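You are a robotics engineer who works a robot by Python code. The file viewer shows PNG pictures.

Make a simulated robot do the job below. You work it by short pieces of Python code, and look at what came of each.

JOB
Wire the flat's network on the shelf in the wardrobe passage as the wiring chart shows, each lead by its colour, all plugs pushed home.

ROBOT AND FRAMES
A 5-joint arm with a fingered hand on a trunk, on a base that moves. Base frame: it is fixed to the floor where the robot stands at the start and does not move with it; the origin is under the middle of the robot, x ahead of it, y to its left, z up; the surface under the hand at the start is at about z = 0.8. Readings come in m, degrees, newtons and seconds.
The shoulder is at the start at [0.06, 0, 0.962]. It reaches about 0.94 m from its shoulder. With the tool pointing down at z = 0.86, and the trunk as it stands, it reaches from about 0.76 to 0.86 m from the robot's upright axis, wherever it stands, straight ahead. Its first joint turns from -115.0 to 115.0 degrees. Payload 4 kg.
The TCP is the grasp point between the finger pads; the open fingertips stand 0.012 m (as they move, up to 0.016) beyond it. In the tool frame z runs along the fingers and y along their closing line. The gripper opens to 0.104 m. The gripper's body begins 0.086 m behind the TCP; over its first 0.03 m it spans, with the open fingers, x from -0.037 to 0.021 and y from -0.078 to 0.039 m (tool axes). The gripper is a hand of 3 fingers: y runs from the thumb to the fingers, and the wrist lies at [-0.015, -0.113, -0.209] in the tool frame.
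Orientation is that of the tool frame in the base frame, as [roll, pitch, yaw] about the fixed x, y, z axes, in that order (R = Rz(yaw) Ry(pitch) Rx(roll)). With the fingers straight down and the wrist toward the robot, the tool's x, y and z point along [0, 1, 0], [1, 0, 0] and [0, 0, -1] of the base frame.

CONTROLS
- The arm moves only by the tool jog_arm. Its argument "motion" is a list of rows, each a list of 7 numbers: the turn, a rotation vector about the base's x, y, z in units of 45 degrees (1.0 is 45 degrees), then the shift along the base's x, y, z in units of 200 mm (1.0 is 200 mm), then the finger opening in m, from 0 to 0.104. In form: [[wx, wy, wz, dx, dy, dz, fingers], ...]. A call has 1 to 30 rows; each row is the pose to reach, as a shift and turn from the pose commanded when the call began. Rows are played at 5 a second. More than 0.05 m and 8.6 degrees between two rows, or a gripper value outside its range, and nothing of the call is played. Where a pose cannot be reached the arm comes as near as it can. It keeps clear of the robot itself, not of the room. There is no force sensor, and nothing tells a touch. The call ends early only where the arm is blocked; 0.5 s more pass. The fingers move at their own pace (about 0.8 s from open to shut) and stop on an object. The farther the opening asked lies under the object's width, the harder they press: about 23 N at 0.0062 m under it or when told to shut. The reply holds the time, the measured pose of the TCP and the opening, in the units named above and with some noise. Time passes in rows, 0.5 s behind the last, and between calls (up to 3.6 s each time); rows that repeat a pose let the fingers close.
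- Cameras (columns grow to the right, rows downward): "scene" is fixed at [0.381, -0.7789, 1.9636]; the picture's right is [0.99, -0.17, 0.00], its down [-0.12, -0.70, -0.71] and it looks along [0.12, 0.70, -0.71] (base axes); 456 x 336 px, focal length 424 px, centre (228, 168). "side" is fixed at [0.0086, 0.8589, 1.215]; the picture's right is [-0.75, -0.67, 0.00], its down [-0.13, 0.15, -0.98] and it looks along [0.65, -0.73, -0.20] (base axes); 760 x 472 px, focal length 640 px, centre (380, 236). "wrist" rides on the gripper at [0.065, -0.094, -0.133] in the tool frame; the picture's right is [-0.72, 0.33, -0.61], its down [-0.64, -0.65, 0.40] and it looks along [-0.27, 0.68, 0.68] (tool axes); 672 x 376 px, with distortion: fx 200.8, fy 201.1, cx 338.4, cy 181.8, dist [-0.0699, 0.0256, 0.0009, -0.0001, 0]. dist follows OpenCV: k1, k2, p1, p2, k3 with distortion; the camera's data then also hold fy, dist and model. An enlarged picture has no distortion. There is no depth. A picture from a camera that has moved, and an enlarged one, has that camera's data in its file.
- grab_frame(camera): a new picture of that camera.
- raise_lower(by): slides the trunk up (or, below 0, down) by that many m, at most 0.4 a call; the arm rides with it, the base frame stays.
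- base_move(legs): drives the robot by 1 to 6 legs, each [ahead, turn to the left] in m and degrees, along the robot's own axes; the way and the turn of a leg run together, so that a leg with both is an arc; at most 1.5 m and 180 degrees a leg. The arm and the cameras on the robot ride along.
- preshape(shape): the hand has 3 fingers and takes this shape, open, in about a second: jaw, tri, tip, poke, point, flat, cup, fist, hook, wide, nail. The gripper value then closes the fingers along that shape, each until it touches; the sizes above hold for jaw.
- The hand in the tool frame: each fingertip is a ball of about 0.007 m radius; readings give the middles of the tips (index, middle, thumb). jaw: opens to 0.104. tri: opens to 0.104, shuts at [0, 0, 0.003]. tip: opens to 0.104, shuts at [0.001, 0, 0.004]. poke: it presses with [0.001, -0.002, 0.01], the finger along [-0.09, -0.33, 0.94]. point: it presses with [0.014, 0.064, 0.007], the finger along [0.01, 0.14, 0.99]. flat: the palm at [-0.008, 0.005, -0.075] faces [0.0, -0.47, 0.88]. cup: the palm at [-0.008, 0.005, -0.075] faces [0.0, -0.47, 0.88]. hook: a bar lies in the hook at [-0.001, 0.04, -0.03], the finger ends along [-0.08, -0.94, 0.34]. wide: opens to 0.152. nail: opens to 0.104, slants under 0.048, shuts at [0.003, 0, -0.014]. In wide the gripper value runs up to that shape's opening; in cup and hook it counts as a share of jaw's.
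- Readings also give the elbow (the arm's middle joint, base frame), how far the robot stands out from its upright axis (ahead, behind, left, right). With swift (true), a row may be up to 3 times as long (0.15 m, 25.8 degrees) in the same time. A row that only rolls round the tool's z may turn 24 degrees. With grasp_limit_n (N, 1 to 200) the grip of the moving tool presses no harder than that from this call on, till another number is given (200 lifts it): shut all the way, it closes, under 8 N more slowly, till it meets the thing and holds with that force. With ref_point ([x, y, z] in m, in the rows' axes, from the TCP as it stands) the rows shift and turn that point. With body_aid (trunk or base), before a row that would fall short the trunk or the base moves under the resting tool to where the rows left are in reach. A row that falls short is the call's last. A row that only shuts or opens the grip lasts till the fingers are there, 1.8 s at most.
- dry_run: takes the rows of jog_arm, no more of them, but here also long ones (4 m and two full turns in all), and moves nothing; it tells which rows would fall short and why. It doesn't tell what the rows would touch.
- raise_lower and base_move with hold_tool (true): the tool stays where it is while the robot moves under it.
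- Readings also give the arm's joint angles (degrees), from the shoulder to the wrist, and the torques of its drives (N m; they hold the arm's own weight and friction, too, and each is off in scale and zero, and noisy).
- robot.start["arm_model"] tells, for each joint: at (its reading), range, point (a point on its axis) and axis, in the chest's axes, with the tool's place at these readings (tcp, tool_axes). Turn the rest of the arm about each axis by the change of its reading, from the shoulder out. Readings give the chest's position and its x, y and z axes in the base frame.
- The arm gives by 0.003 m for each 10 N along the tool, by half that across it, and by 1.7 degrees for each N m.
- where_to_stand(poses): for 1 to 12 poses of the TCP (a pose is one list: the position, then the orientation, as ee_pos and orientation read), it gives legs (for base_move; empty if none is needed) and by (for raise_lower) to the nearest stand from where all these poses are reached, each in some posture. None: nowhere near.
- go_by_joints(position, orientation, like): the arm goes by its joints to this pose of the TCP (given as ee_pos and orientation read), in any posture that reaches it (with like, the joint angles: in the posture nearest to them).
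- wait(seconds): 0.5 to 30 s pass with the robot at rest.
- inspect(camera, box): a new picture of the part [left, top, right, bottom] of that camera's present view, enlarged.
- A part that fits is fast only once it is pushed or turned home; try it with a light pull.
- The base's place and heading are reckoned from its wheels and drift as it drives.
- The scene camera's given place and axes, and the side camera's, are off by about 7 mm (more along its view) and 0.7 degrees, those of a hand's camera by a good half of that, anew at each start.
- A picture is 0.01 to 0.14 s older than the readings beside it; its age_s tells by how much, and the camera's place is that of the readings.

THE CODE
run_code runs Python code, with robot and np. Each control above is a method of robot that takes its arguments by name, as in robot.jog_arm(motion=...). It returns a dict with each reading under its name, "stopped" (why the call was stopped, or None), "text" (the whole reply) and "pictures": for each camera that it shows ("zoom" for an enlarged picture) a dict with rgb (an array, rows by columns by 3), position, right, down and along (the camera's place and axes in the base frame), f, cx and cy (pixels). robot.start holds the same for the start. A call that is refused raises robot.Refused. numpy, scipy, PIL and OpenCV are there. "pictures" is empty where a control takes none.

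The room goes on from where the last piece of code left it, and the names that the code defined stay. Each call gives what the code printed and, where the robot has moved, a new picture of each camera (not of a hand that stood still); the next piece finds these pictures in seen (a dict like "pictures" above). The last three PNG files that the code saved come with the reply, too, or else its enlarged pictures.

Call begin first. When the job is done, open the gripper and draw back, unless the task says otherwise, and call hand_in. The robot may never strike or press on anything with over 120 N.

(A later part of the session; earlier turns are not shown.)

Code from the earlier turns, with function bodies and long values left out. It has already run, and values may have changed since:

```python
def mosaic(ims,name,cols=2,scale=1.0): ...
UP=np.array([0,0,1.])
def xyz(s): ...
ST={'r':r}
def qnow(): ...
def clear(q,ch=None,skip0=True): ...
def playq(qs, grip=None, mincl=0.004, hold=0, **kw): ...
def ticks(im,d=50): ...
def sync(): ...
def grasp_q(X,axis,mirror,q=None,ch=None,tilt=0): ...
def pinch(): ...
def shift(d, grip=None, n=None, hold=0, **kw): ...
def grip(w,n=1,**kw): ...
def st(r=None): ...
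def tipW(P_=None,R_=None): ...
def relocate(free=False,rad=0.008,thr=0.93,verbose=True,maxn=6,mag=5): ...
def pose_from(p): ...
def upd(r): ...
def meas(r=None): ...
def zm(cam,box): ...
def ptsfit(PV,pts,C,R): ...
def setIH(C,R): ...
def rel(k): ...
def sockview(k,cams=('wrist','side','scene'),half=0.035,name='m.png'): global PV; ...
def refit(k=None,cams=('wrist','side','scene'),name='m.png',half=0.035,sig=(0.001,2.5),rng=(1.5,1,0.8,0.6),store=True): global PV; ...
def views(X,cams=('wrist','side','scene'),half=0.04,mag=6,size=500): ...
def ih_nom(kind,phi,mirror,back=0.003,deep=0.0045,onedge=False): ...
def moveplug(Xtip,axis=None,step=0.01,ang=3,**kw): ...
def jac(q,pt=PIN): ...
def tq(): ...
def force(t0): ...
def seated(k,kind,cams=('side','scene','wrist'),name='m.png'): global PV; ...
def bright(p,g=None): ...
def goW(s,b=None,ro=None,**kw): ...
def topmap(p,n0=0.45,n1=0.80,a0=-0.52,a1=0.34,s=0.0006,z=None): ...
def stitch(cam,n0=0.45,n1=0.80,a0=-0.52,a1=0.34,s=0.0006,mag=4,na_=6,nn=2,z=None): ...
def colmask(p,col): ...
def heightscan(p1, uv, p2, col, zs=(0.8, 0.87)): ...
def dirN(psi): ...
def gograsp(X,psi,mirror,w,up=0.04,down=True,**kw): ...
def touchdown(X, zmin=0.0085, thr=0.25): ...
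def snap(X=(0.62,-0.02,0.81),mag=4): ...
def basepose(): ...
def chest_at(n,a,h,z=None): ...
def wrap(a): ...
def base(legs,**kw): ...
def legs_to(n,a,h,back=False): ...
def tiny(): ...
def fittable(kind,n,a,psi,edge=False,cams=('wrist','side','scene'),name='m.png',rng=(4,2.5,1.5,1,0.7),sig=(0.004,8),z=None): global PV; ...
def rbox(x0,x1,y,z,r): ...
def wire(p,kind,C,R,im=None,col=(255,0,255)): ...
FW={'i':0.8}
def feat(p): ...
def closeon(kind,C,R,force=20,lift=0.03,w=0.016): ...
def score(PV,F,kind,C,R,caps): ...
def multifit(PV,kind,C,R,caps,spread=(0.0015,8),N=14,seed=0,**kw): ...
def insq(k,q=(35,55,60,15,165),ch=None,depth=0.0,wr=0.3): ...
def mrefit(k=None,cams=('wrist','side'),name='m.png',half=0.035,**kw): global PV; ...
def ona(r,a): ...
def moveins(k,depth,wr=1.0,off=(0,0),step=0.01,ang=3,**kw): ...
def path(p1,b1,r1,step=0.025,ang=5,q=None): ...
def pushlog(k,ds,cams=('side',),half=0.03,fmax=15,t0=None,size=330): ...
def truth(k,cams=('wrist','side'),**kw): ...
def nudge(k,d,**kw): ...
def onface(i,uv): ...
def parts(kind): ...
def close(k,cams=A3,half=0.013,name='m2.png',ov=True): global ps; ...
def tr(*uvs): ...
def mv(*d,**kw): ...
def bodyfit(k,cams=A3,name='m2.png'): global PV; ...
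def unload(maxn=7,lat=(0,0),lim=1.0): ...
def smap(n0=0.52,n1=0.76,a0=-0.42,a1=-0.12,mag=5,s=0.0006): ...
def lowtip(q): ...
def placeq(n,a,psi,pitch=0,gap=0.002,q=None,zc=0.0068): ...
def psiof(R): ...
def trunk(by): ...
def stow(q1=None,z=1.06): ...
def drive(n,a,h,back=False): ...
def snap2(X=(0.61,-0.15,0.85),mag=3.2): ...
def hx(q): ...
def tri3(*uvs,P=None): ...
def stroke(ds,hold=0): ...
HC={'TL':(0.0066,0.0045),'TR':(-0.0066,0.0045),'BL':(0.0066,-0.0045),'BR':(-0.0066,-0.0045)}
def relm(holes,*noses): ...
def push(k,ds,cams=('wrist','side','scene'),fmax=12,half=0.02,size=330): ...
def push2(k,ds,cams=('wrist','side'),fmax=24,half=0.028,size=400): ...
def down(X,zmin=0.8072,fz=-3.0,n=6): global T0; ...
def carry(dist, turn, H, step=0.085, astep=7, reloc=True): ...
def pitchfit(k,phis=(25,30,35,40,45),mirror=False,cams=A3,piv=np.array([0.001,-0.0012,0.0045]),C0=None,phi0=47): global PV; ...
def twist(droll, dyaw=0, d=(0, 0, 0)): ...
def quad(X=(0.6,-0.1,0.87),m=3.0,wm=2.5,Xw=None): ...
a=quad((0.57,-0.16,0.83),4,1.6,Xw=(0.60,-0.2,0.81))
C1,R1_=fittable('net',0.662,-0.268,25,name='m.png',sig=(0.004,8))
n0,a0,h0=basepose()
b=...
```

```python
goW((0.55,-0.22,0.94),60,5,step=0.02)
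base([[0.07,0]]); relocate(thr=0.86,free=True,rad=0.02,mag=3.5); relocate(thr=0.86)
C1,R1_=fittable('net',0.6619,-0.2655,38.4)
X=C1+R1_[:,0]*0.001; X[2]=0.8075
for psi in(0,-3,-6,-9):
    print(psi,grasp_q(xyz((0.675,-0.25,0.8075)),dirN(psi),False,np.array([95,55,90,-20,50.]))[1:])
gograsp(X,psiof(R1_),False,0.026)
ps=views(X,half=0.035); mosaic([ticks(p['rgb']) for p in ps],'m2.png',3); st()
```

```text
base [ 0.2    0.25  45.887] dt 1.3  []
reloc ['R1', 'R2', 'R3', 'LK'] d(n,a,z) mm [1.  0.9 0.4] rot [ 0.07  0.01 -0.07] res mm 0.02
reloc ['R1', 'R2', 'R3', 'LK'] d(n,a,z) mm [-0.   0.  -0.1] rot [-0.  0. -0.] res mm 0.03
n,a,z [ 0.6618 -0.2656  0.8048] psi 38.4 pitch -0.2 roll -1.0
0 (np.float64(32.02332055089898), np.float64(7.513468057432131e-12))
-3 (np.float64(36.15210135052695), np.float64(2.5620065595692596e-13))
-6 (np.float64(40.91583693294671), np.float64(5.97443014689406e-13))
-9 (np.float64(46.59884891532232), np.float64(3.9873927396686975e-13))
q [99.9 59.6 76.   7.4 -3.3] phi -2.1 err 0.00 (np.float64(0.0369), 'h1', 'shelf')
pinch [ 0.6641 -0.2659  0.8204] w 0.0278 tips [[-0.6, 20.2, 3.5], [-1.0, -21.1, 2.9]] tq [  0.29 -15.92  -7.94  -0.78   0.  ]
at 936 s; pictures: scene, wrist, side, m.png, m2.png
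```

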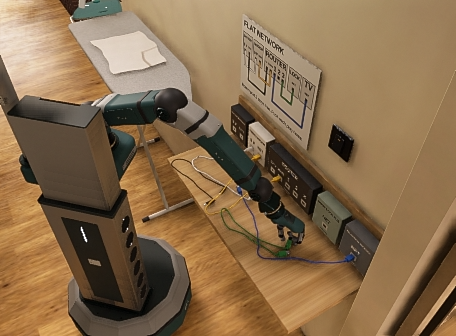

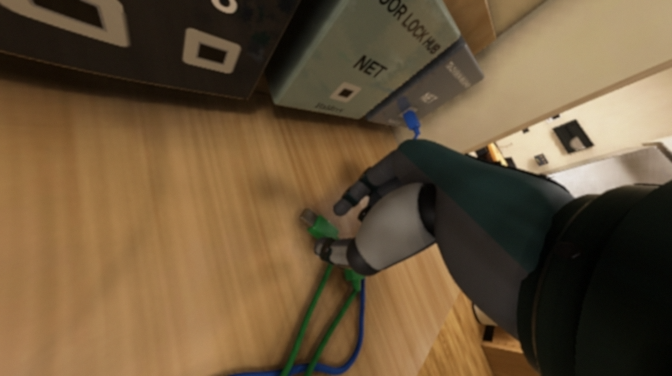

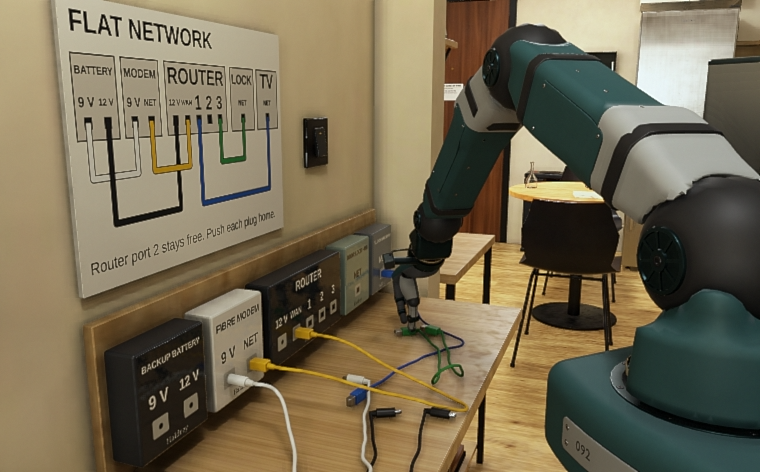

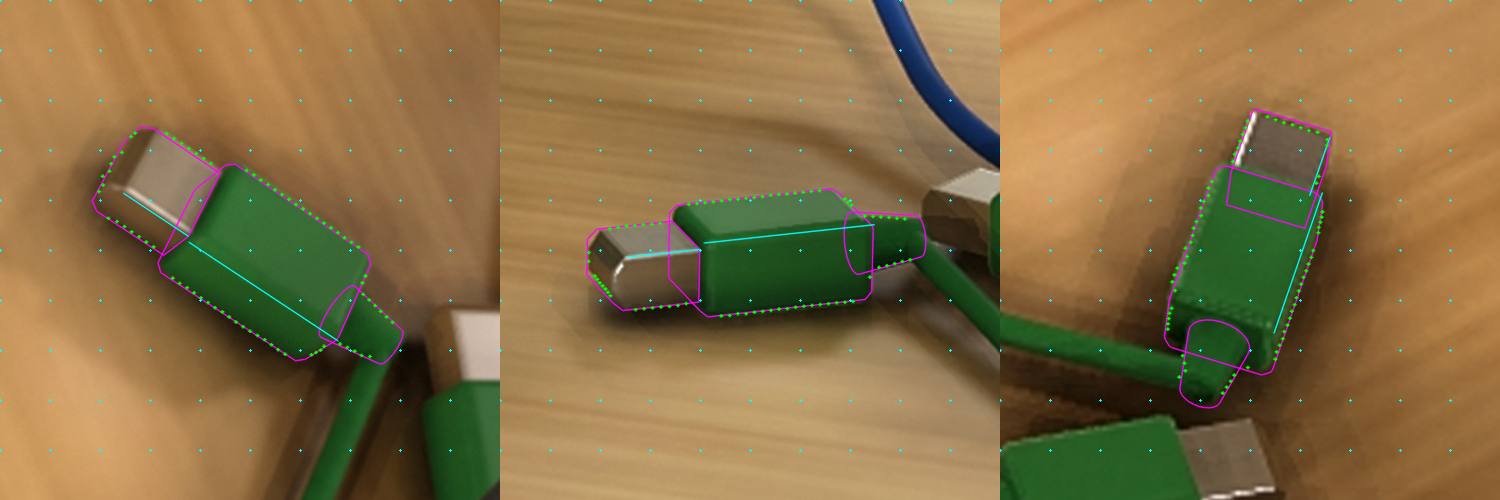

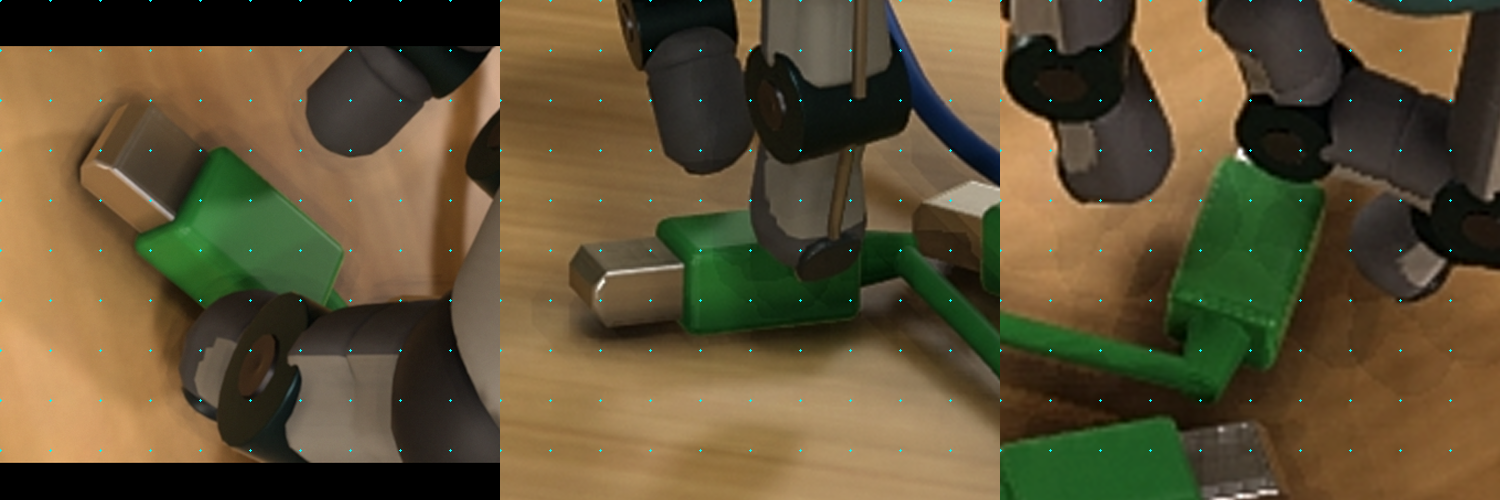

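```python
down(X)
grip(0.019,2); grip(0.0,grasp_limit_n=3); st()
def yawon(X1,psi0,psi1,mirror,N=12,dz=0.001):
    sync(); X0=pinch().copy(); X1=X1.copy(); X1[2]=X0[2]+dz; q=qnow(); qs=[q]
    for t in np.linspace(0,1,N+1)[1:]:
        Xt=X0+(X1-X0)*t; Xt[2]=X0[2]+dz*min(1,4*t)
        q,phi,e=grasp_q(Xt,dirN(psi0+(psi1-psi0)*t),mirror,q); qs.append(q)
        if e>0.5: raise Exception('no ik')
    print('end q',q.round(1),'phi %.1f'%phi,clear(q)); playq(qs,mincl=-0.006); sync(); st()
yawon(xyz((0.669,-0.258,0)),38.4,15,False,8)
ps=views(pinch(),half=0.035); mosaic([ticks(p['rgb']) for p in ps],'m2.png',3)
```

```text
[ 0.6624 -0.264   0.8099] [ 0.6  0.1 -0.1]
[ 0.6627 -0.2653  0.8084] [ 0.6  0.3 -0.2]
[ 0.6622 -0.2647  0.8061] [-0.   0.6 -1. ]
pinch [ 0.6622 -0.2645  0.8059] w 0.017 tips [[-0.3, 13.9, 2.5], [0.6, -15.2, 3.1]] tq [ -0.04 -15.07  -7.31  -0.48  -0.02] 
end q [100.6  58.2  81.7   0.2  25.7] phi 16.2 (np.float64(0.0357), 'h1', 'shelf')
pinch [ 0.668  -0.258   0.8077] w 0.0156 tips [[0.5, 12.5, 4.1], [-0.4, -14.3, 2.1]] tq [ -0.38 -15.35  -6.76  -0.74   0.01]
at 944 s; pictures: scene, wrist, side, m2.png
```

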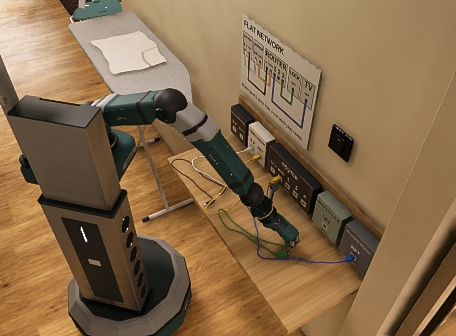

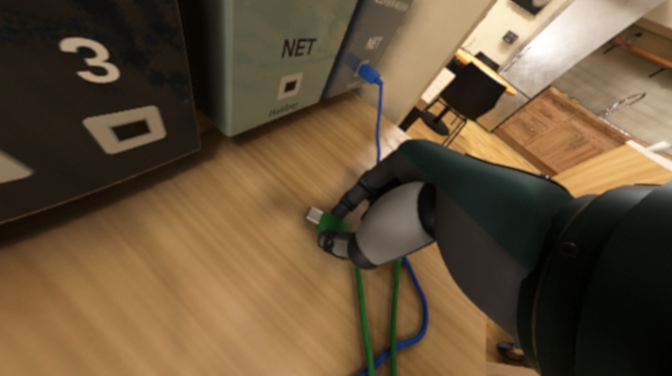

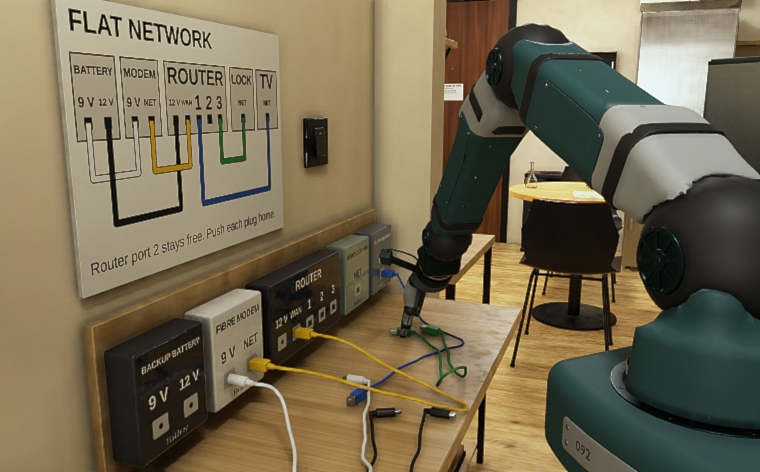

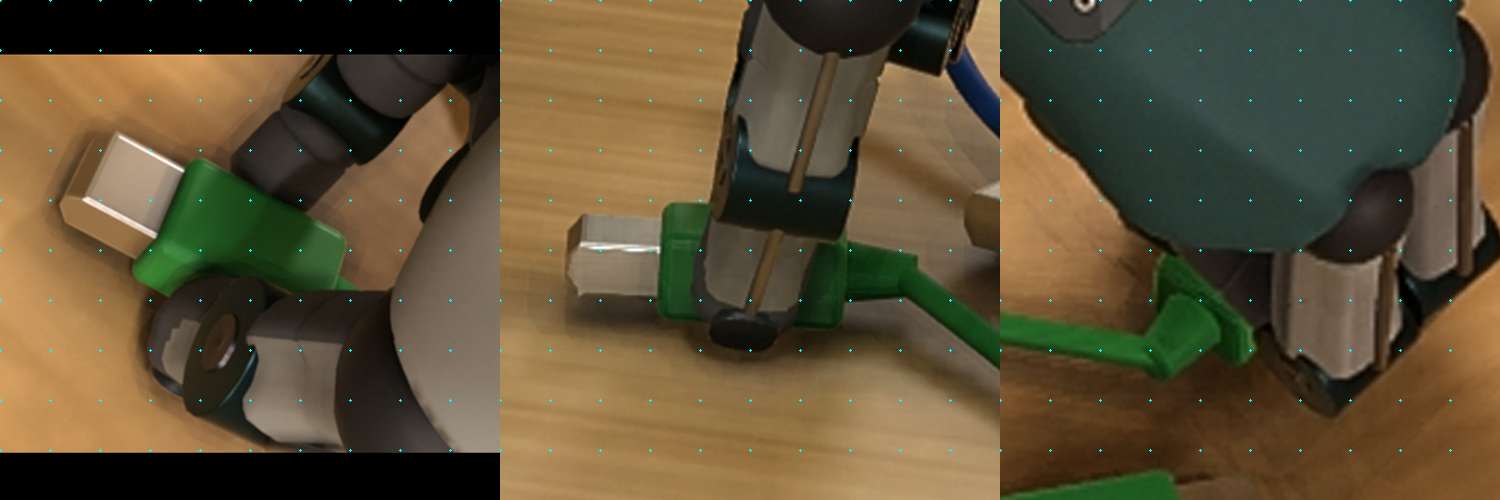

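```python
yawon(xyz((0.675,-0.25,0)),15,-8,False,12,dz=-0.0005)
ps=views(pinch(),half=0.035); mosaic([ticks(p['rgb']) for p in ps],'m2.png',3)
grip(0.020,2); grip(0.026,1,grasp_limit_n=12); shift(UP*0.012,n=2); relocate(thr=0.86)
C1,R1_=fittable('net',0.675,-0.25,-8); st()
```

```text
end q [100.6  59.4  94.4 -29.2  58.9] phi 44.8 (np.float64(0.0169), 'h3', 'shelf')
pinch [ 0.6757 -0.2477  0.808 ] w 0.016 tips [[0.8, 12.4, 4.7], [1.4, -13.8, 1.4]] tq [ -0.12 -13.7   -5.88  -0.8   -0.05] 
reloc ['R3', 'LK'] d(n,a,z) mm [-1.3 -0.5  0.1] rot [ 0.01 -0.01 -0.02] res mm 0.03
n,a,z [ 0.6735 -0.2518  0.8049] psi 3.2 pitch -0.1 roll -0.9
pinch [ 0.6734 -0.2502  0.8192] w 0.0244 tips [[0.4, 19.5, 4.0], [-0.4, -21.0, 3.1]] tq [ -0.19 -14.19  -6.29  -1.08  -0.03]
at 949 s; pictures: scene, wrist, side, m2.png, m.png
```

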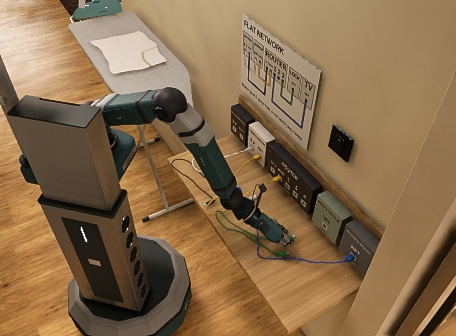

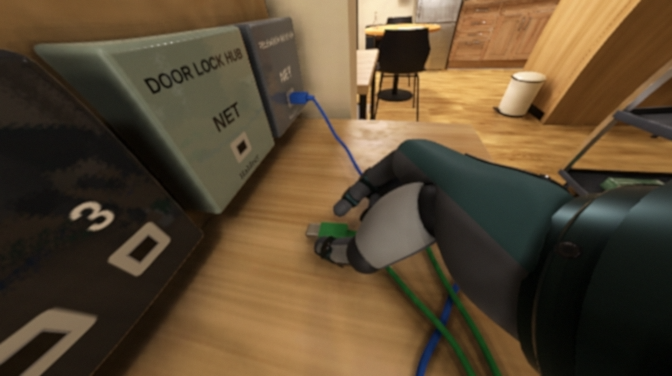

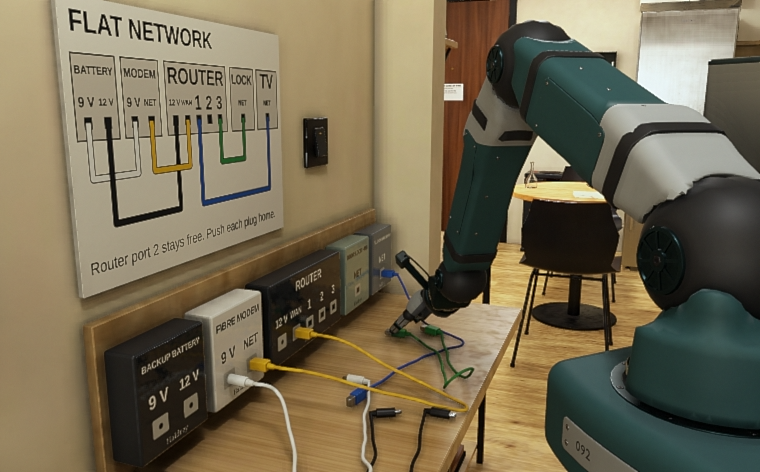

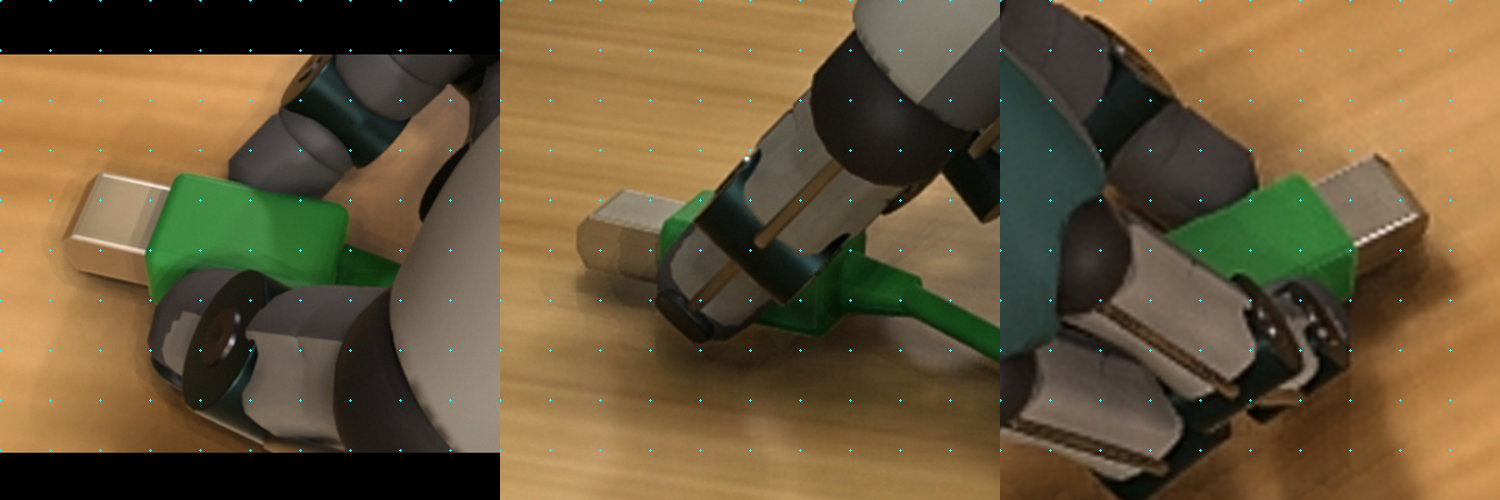

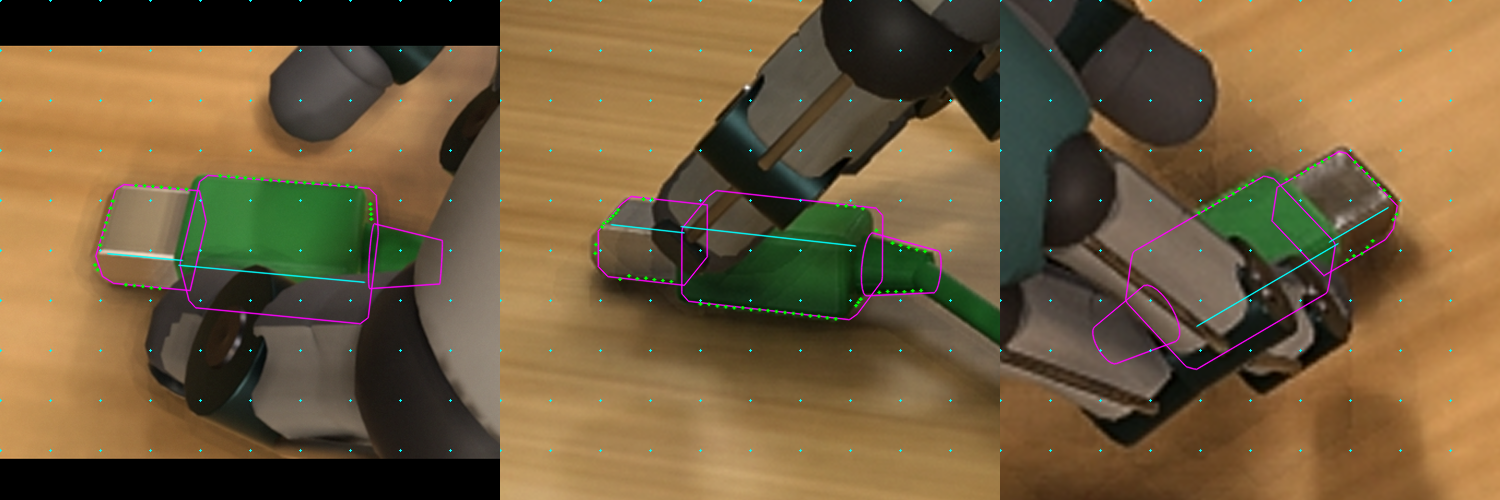

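```python
X=C1+R1_[:,0]*0.0; X[2]=0.8075
gograsp(X,3.2,False,0.026,up=0.014); down(X)
grip(0.019,2); grip(0.0,grasp_limit_n=4); st()
yawon(xyz((0.68,-0.24,0)),3.2,-9.5,False,10,dz=0.001)
grip(0.020,2); grip(0.026,1,grasp_limit_n=12); shift(UP*0.012,n=2); relocate(thr=0.86)
C1,R1_=fittable('net',0.68,-0.241,-6); st()
X=C1-R1_[:,0]*0.0035; X[2]=0.8075; print(grasp_q(X,R1_[:,0],False))
```

```text
q [100.4  57.6  88.  -10.9  41.8] phi 28.4 err 0.00 (np.float64(0.0275), 'h3', 'shelf')
[ 0.6723 -0.2526  0.8105] [ 0.9 -0.1 -0.8]
[ 0.6719 -0.2528  0.8082] [ 0.9 -0.8 -1.2]
[ 0.6748 -0.2522  0.8088] [-0.4  1.2 -0.1]
[ 0.674  -0.2515  0.807 ] [-0.9  1.3 -0.7]
pinch [ 0.6737 -0.2516  0.8067] w 0.0163 tips [[1.0, 13.9, 2.9], [1.0, -13.6, 2.4]] tq [ -0.67 -13.44  -5.91  -0.65  -0.09] 
end q [ 99.8  60.3  96.7 -36.1  63.4] phi 50.1 (np.float64(0.0131), 'h3', 'shelf')
pinch [ 0.6793 -0.2399  0.8093] w 0.0178 tips [[1.0, 13.9, 2.9], [0.0, -14.2, 1.6]] tq [ -0.39 -13.67  -5.58  -0.92  -0.09] 
reloc ['R2', 'R3', 'LK'] d(n,a,z) mm [-1.4 -0.5  0.2] rot [-0.04 -0.02  0.  ] res mm 0.02
n,a,z [ 0.679  -0.2421  0.8054] psi 0.8 pitch 0.5 roll -4.7
pinch [ 0.6792 -0.2405  0.8206] w 0.028 tips [[1.0, 20.0, 3.9], [-0.8, -21.0, 2.9]] tq [ -0.37 -13.96  -5.39  -1.02  -0.02] 
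(array([ 99.8874,  57.011 ,  91.1399, -15.4173,  45.9689]), np.float64(31.838210193135588), np.float64(3.4131106471476503e-13))
at 962 s; pictures: scene, wrist, side, m.png
```

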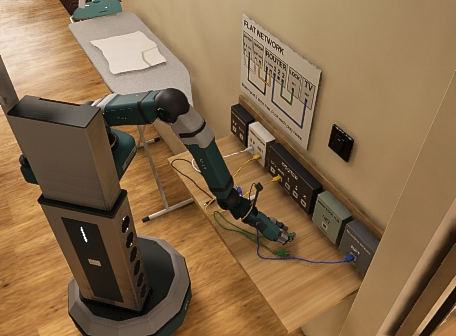

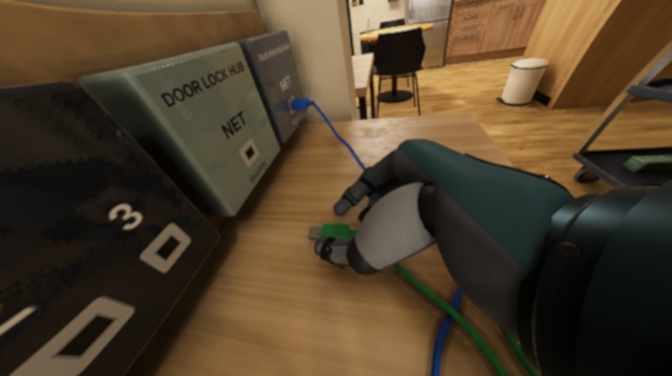

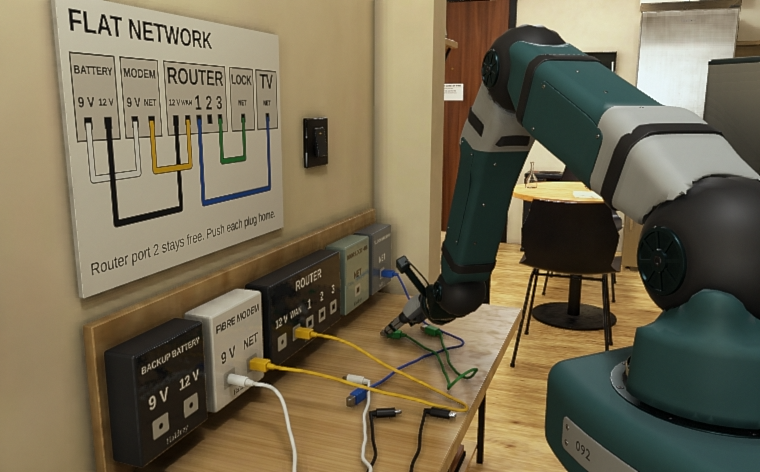

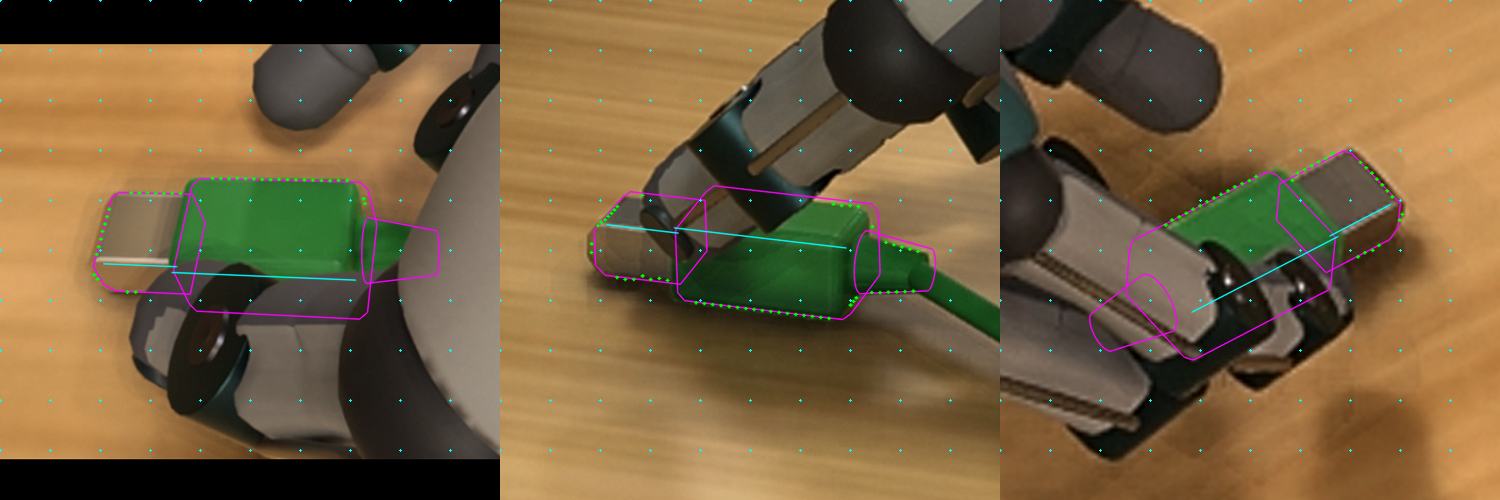

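```python
X=C1-R1_[:,0]*0.002; X[2]=0.8075
for psi in(0,-3,-6): print(psi,grasp_q(xyz((0.715,-0.22,0.8075)),dirN(psi),False)[1:])
gograsp(X,0.8,False,0.026,up=0.014); down(X)
grip(0.019,2); grip(0.0,grasp_limit_n=4); st()
yawon(xyz((0.715,-0.22,0)),0.8,-5,False,10,dz=0.0005)
grip(0.020,2); grip(0.026,1,grasp_limit_n=12); shift(UP*0.012,n=2); relocate(thr=0.86)
C1,R1_=fittable('net',0.716,-0.221,-3); st()
X=C1-R1_[:,0]*0.0035; X[2]=0.8075; print(grasp_q(X,R1_[:,0],False))
```

```text
0 (np.float64(38.17672569848946), np.float64(1.5150764835765832e-13))
-3 (np.float64(43.289269751738125), np.float64(9.965281428501789e-13))
-6 (np.float64(49.5059410975213), np.float64(3.007733039155916e-13))
q [ 99.8  57.1  91.  -15.4  46.1] phi 31.9 err 0.00 (np.float64(0.0264), 'h3', 'shelf')
[ 0.6764 -0.2428  0.8107] [ 0.2 -0.3 -0.4]
[ 0.6759 -0.2427  0.8092] [ 0.6 -1.1 -1. ]
[ 0.678  -0.2419  0.8082] [-0.2  1.4 -2.3]
[ 0.6781 -0.2419  0.8081] [ 0.7  1.2 -2.9]
[ 0.6759 -0.2419  0.8066] [-1.1  1.9 -3.3]
pinch [ 0.6764 -0.2414  0.807 ] w 0.0168 tips [[0.4, 13.1, 3.5], [1.2, -13.6, 1.9]] tq [ -0.54 -12.77  -3.86  -0.19  -0.12] 
end q [ 96.3  60.5  93.8 -31.6  61.2] phi 47.6 (np.float64(0.0148), 'h3', 'shelf')
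pinch [ 0.7156 -0.2211  0.8057] w 0.0164 tips [[1.1, 13.3, 2.6], [0.8, -14.4, 3.2]] tq [ -1.37 -12.72  -4.64  -0.55  -0.09] 
reloc ['R2', 'R3', 'LK'] d(n,a,z) mm [ 0.8  0.3 -1.1] rot [ 0.04  0.03 -0.01] res mm 0.02
n,a,z [ 0.7176 -0.2203  0.8053] psi -2.6 pitch 0.9 roll -2.2
pinch [ 0.716  -0.2201  0.8172] w 0.0271 tips [[-0.2, 20.3, 3.6], [0.1, -20.2, 3.1]] tq [ -0.35 -14.18  -6.13  -1.04  -0.02] 
(array([ 96.4893,  59.2287,  93.1458, -26.3828,  56.8013]), np.float64(42.668153761452174), np.float64(3.7169215975119364e-13))
at 976 s; pictures: scene, wrist, side, m.png
```

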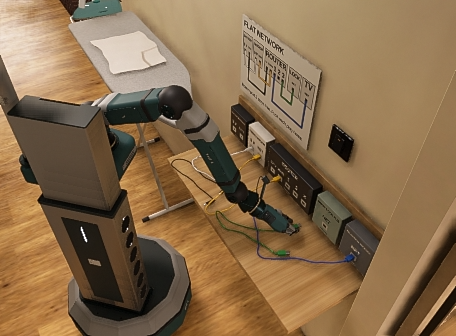

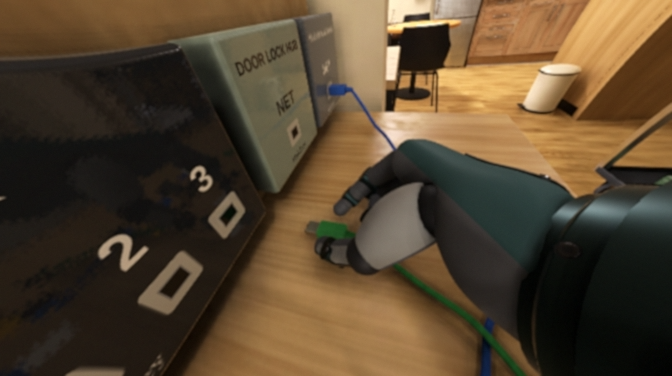

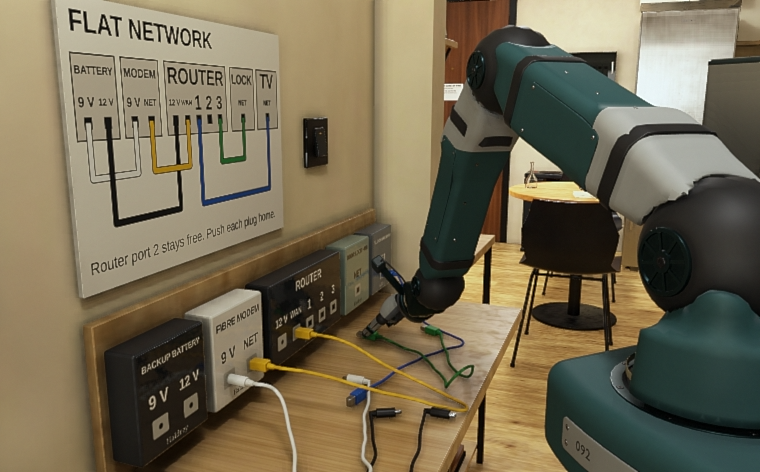

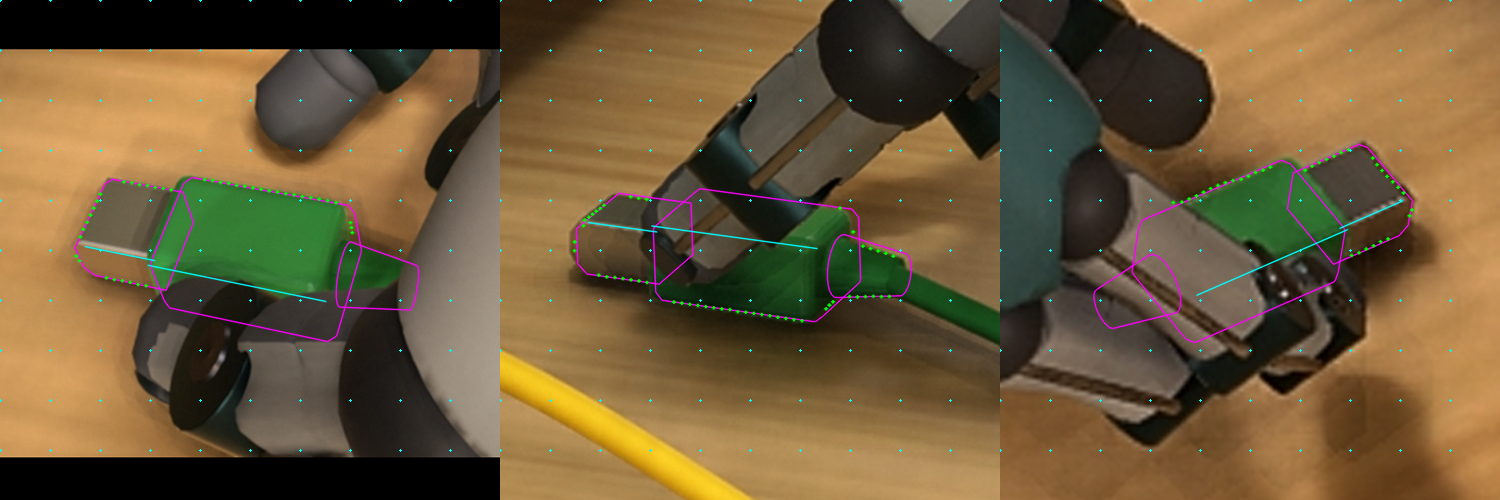

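```python
gograsp(X,-2.6,False,0.026,up=0.014); down(X)
closeon('net',C1,R1_,force=12,lift=0.03,w=0.019); grip(0,grasp_limit_n=20); relocate(thr=0.86); refit(); st()
print(insq('R3',qnow()))
```

```text
q [ 96.5  59.2  93.1 -26.3  56.7] phi 42.6 err 0.00 (np.float64(0.0174), 'h3', 'shelf')
[ 0.7148 -0.2194  0.8122] [ 1.8 -0.8 -1.2]
[ 0.7128 -0.2205  0.8104] [ 1.6 -1.2 -1.3]
[ 0.7142 -0.2195  0.8087] [-0.3  0.1  0.3]
[ 0.7145 -0.2211  0.8067] [ 0.7 -1.2 -0.9]
n,a,z [ 0.7176 -0.2203  0.8053] psi -2.6 pitch 0.9 roll -2.2 | in hand: C [ 1.3 -0.8  7.6] phi 43.2 skew -0.0
pinch [ 0.7145 -0.2211  0.8067] w 0.0157 tips [[1.1, 12.0, 2.9], [-0.4, -13.8, 2.2]] tq [ -0.2  -14.56  -6.22  -1.07  -0.07] 
pinch [ 0.714  -0.221   0.8382] w 0.0156 tips [[1.1, 12.0, 2.9], [-0.4, -13.8, 2.2]] tq [ -0.26 -14.14  -6.1   -0.97  -0.03] 
reloc ['R2', 'R3', 'LK'] d(n,a,z) mm [ 1.  -0.   0.4] rot [-0.   -0.01  0.01] res mm 0.03
n,a,z [ 0.7187 -0.2198  0.8364] psi 6.2 pitch 0.6 roll -5.5 | in hand: C [ 1.4 -1.3  8.5] phi 42.9 skew -8.8
pinch [ 0.7149 -0.2209  0.8384] w 0.0147 tips [[1.1, 12.0, 2.9], [-0.1, -13.5, 2.0]] tq [ -0.2  -14.65  -6.29  -1.01  -0.05] 
(array([92.7478, 50.2237, 92.3476, -5.8058, 69.7877]), array([ 8.8, -0.9,  1.1]), np.float64(0.08767257861499608))
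at 986 s; pictures: scene, wrist, side, m.png
```

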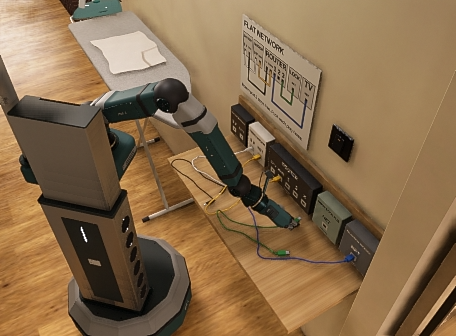

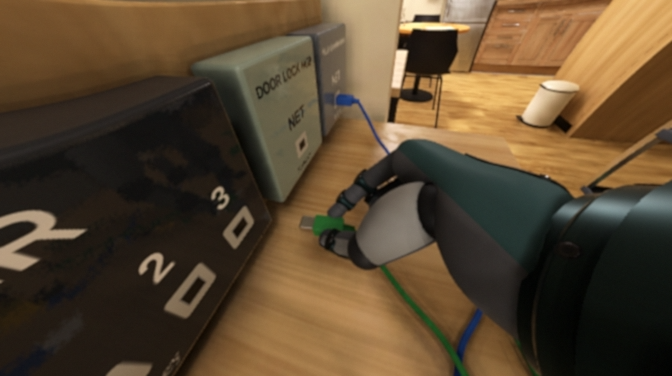

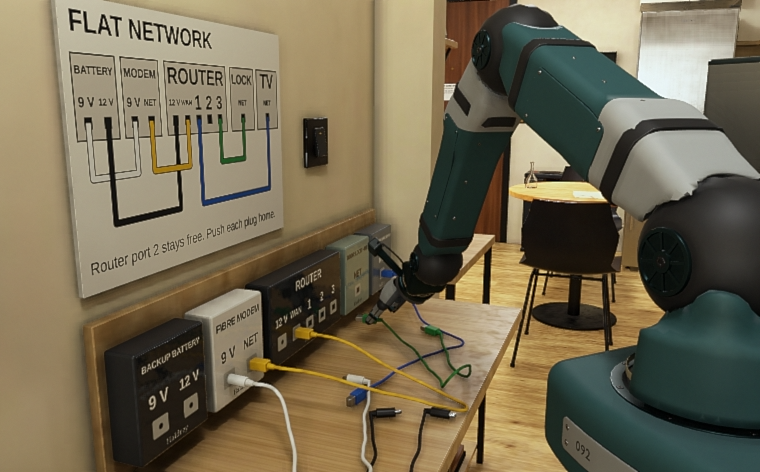

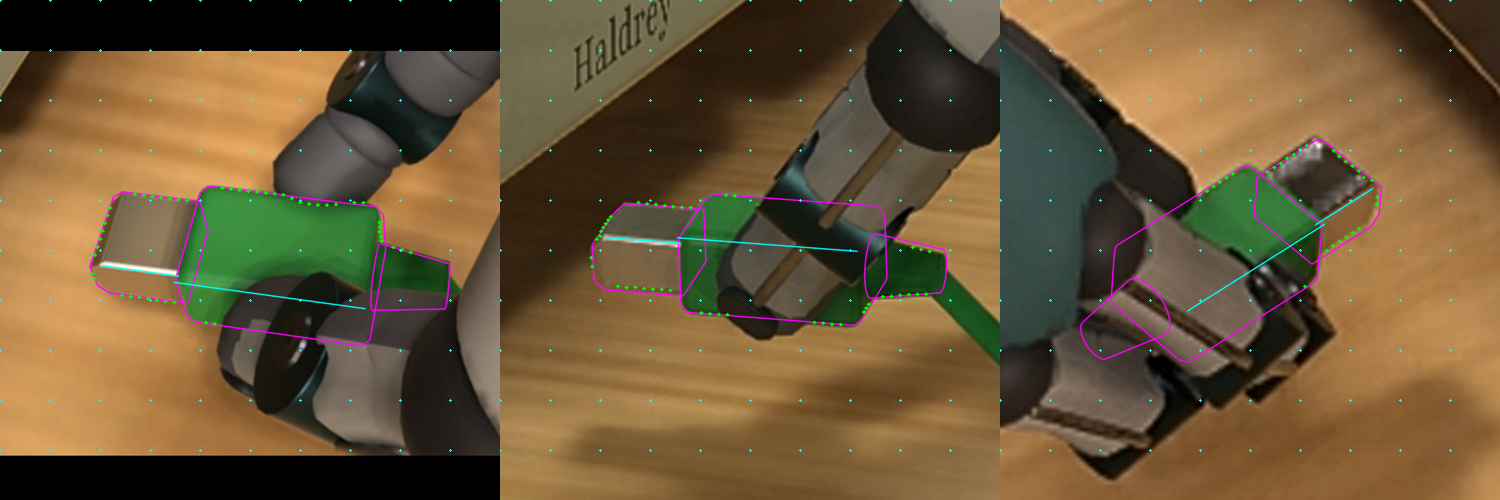

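```python
n0,a0,h0=basepose(); print(ST['r'].keys())
for d,t in[(0.06,10),(0.07,12),(0.08,14),(0.07,0)]:
    hm=np.radians(h0+t/2); b=(n0+d*np.cos(hm),a0+d*np.sin(hm),h0+t)
    ch=chest_at(*b); q,eu,e=insq('R3',qnow()+[t,0,0,0,0],ch)
    print(d,t,np.round(b,3),q.round(0),eu,round(e,2),clear(q,ch))
print([ (k,v) for k,v in ST['r'].items() if 'out' in k])
```

```text
dict_keys(['stopped', 'text', 't', 'ee_pos', 'orientation', 'width', 'shape', 'fingertips', 'joint angles', 'joint torques', 'elbow', "joints allow a turn about the tool's z of", 'trunk travel left (down, up)', 'robot x, y, heading', 'stands out', 'chest position', 'chest axes', 'pictures'])
0.06 10 [ 0.237  0.298 55.782] [107.  52.  90.  -9.  64.] [ 3.1 -0.4  0.5] 0.04 (np.float64(0.0483), 'h2', 'dev')
0.07 12 [ 0.242  0.307 57.782] [110.  53.  89. -10.  63.] [ 2.2 -0.3  0.4] 0.03 (np.float64(0.0481), 'h2', 'dev')
0.08 14 [ 0.247  0.315 59.782] [112.  53.  87.  -6.  66.] [ 5.2 -0.6 -1.5] 9.11 (np.float64(0.04), 'h2', 'dev')
0.07 0 [ 0.248  0.302 45.782] [ 98.  51.  94. -13.  63.] [ 1.8 -0.2  0.3] 0.02 (np.float64(0.0481), 'h2', 'dev')
[("joints allow a turn about the tool's z of", [0.0, 0.0]), ('stands out', [0.286, 0.286, 0.326, 0.719])]
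at 986 s; pictures: none, as the robot has not moved
```

```python
shift(xyz((0.69,-0.21,0.865))-pinch(),n=4)
carry(0.068,3,(0.69,-0.205,0.865))
k='R3'; moveins(k,-0.04); moveins(k,-0.018); relocate(thr=0.86); refit(k)
```

```text
reloc ['R2', 'R3', 'LK'] d(n,a,z) mm [ 0.3 -0.3  0.5] rot [-0.02 -0.01  0.18] res mm 0.01
base [ 0.246  0.299 48.939] q [105.8  49.7 100.  -23.4  56.6] w 0.0133
reloc ['R1', 'R2', 'R3', 'LK'] d(n,a,z) mm [-0.1 -0.7  0.4] rot [-0.03 -0.02 -0.01] res mm 0.03
n,a,z [ 0.7329 -0.186   0.8658] psi -6.7 pitch -3.2 roll 4.2 | in hand: C [ 4.  -1.2  8.9] phi 39.4 skew -2.4
tip-socket mm [-16.   -4.6   3.5] psi -6.7 pitch -3.2 roll 4.2 w 0.0132 tq [  0.02 -14.67  -6.7   -1.12  -0.04] tips [[4.6, 11.7, 3.7], [4.4, -13.0, 2.1]]
at 992 s; pictures: scene, wrist, side, m.png
```

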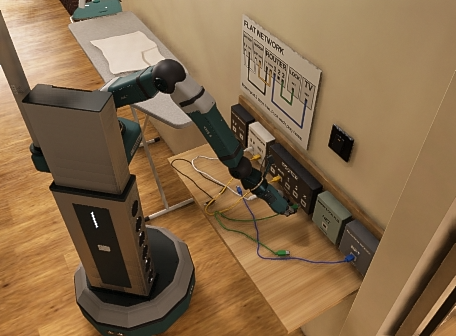

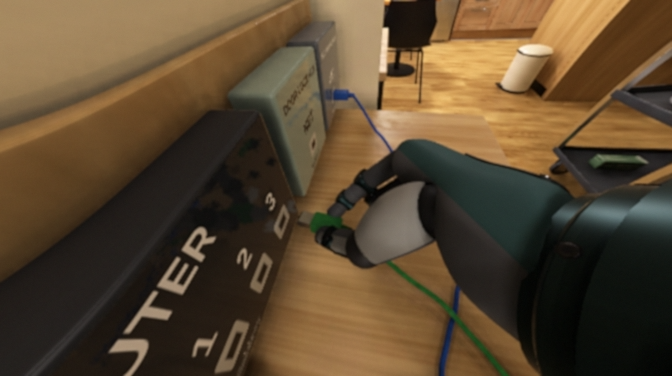

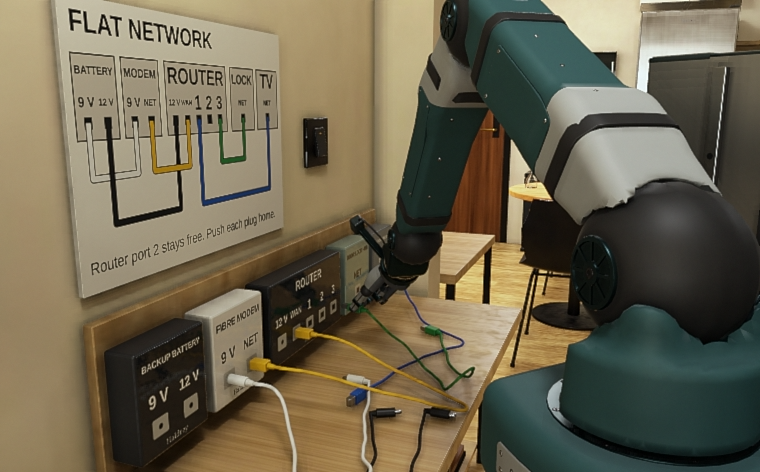

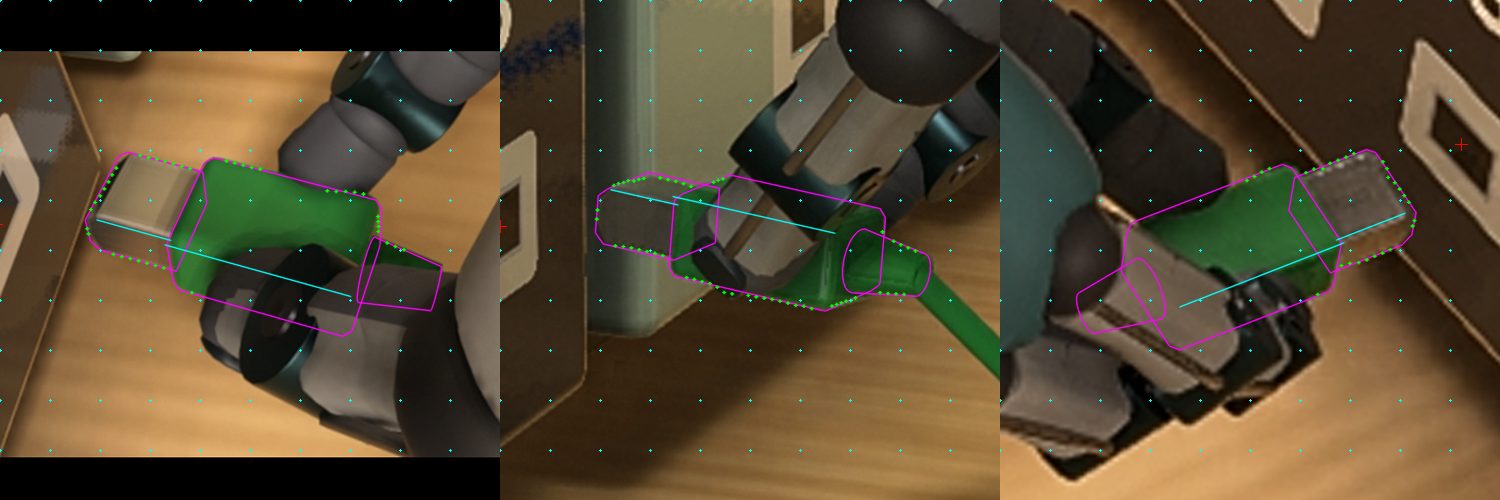

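```python
print(insq(k,qnow(),wr=1.0))
moveins(k,-0.014); relocate(thr=0.86); refit(k); print(insq(k,qnow(),wr=1.0))
```

```text
(array([101.2108,  51.0652,  93.9824, -15.5404,  54.5191]), array([-0.3,  0.4, -0.6]), np.float64(0.04922670676116601))
reloc ['R1', 'R2', 'R3', 'LK'] d(n,a,z) mm [-0.8  0.2 -0.5] rot [ 0.12  0.05 -0.15] res mm 0.08
n,a,z [ 0.7343 -0.185   0.8645] psi -1.4 pitch 1.2 roll 2.3 | in hand: C [ 4.1 -1.3  8.8] phi 40.0 skew -2.1
tip-socket mm [-14.5  -1.2   0.2] psi -1.4 pitch 1.2 roll 2.3 w 0.0132 tq [  0.11 -13.37  -6.47  -1.01   0.02] tips [[4.6, 11.7, 3.7], [4.4, -13.0, 2.1]]
(array([101.2168,  51.4676,  95.2733, -19.9995,  53.1018]), array([-0.,  0., -0.]), np.float64(0.002533748582279451))
at 993 s; pictures: scene, wrist, side, m.png
```

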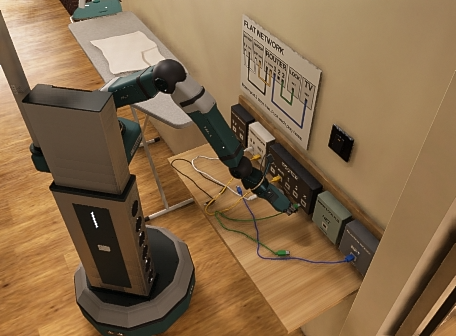

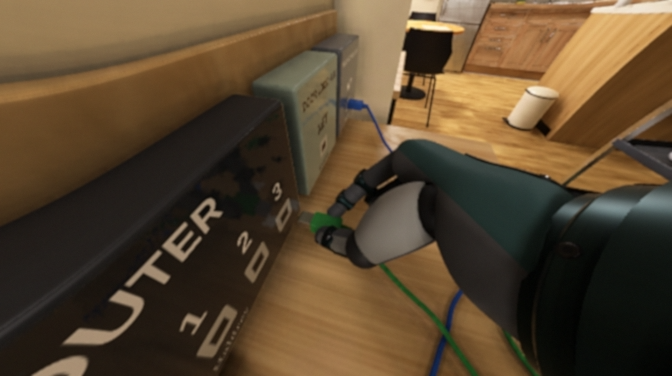

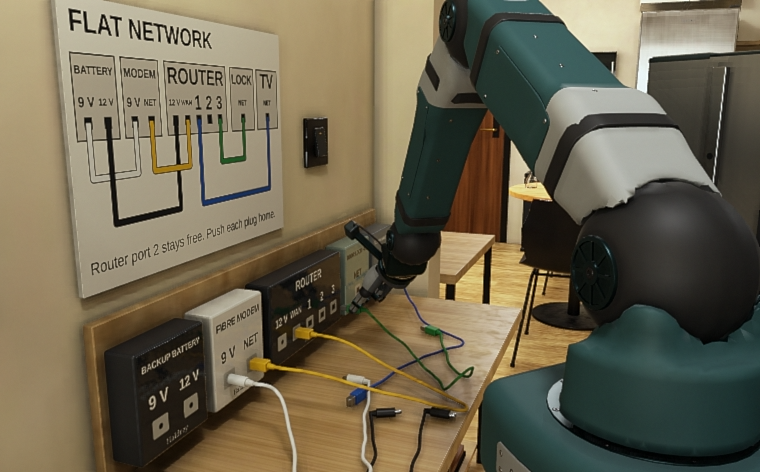

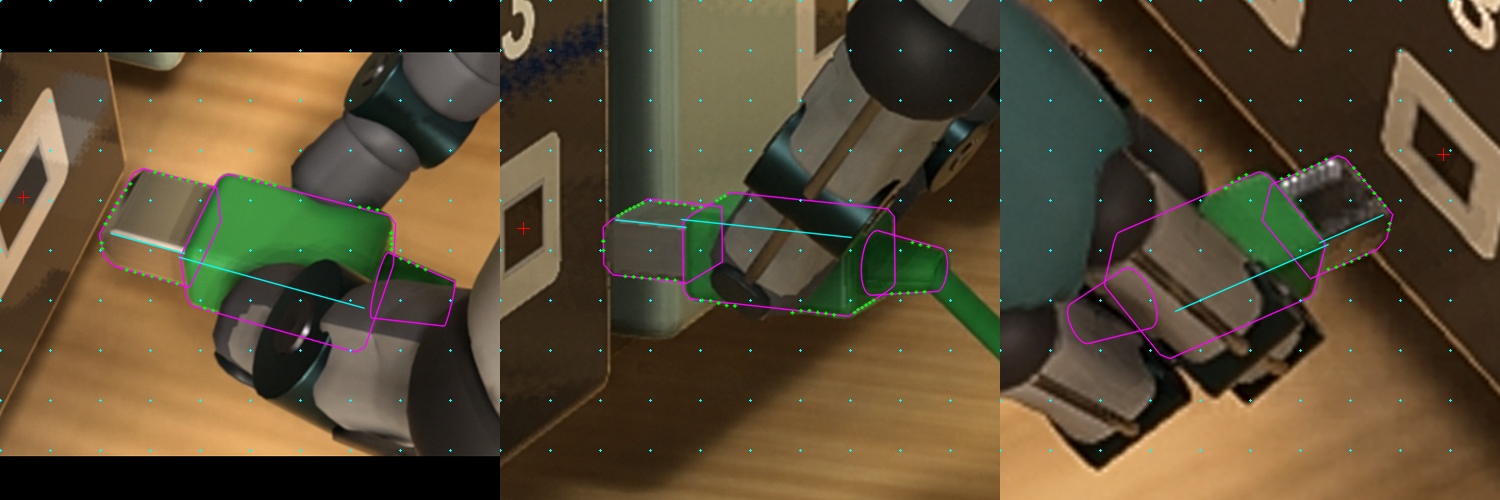

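```python
moveins(k,-0.008); T0=tq(); moveins(k,-0.0035); close(k,half=0.016); print(HC)
```

```text
tip-socket mm [-3.6  0.6 -0.6] psi -0.1 pitch 0.4 roll -0.1 w 0.0132 tq [  0.05 -13.79  -7.08  -1.     0.02] tips [[4.6, 11.7, 3.7], [4.4, -13.0, 2.1]]
   F [ 1.1 -1.8 -1.5]
{'TL': (0.0066, 0.0045), 'TR': (-0.0066, 0.0045), 'BL': (0.0066, -0.0045), 'BR': (-0.0066, -0.0045)}
at 994 s; pictures: scene, wrist, side, m2.png
```

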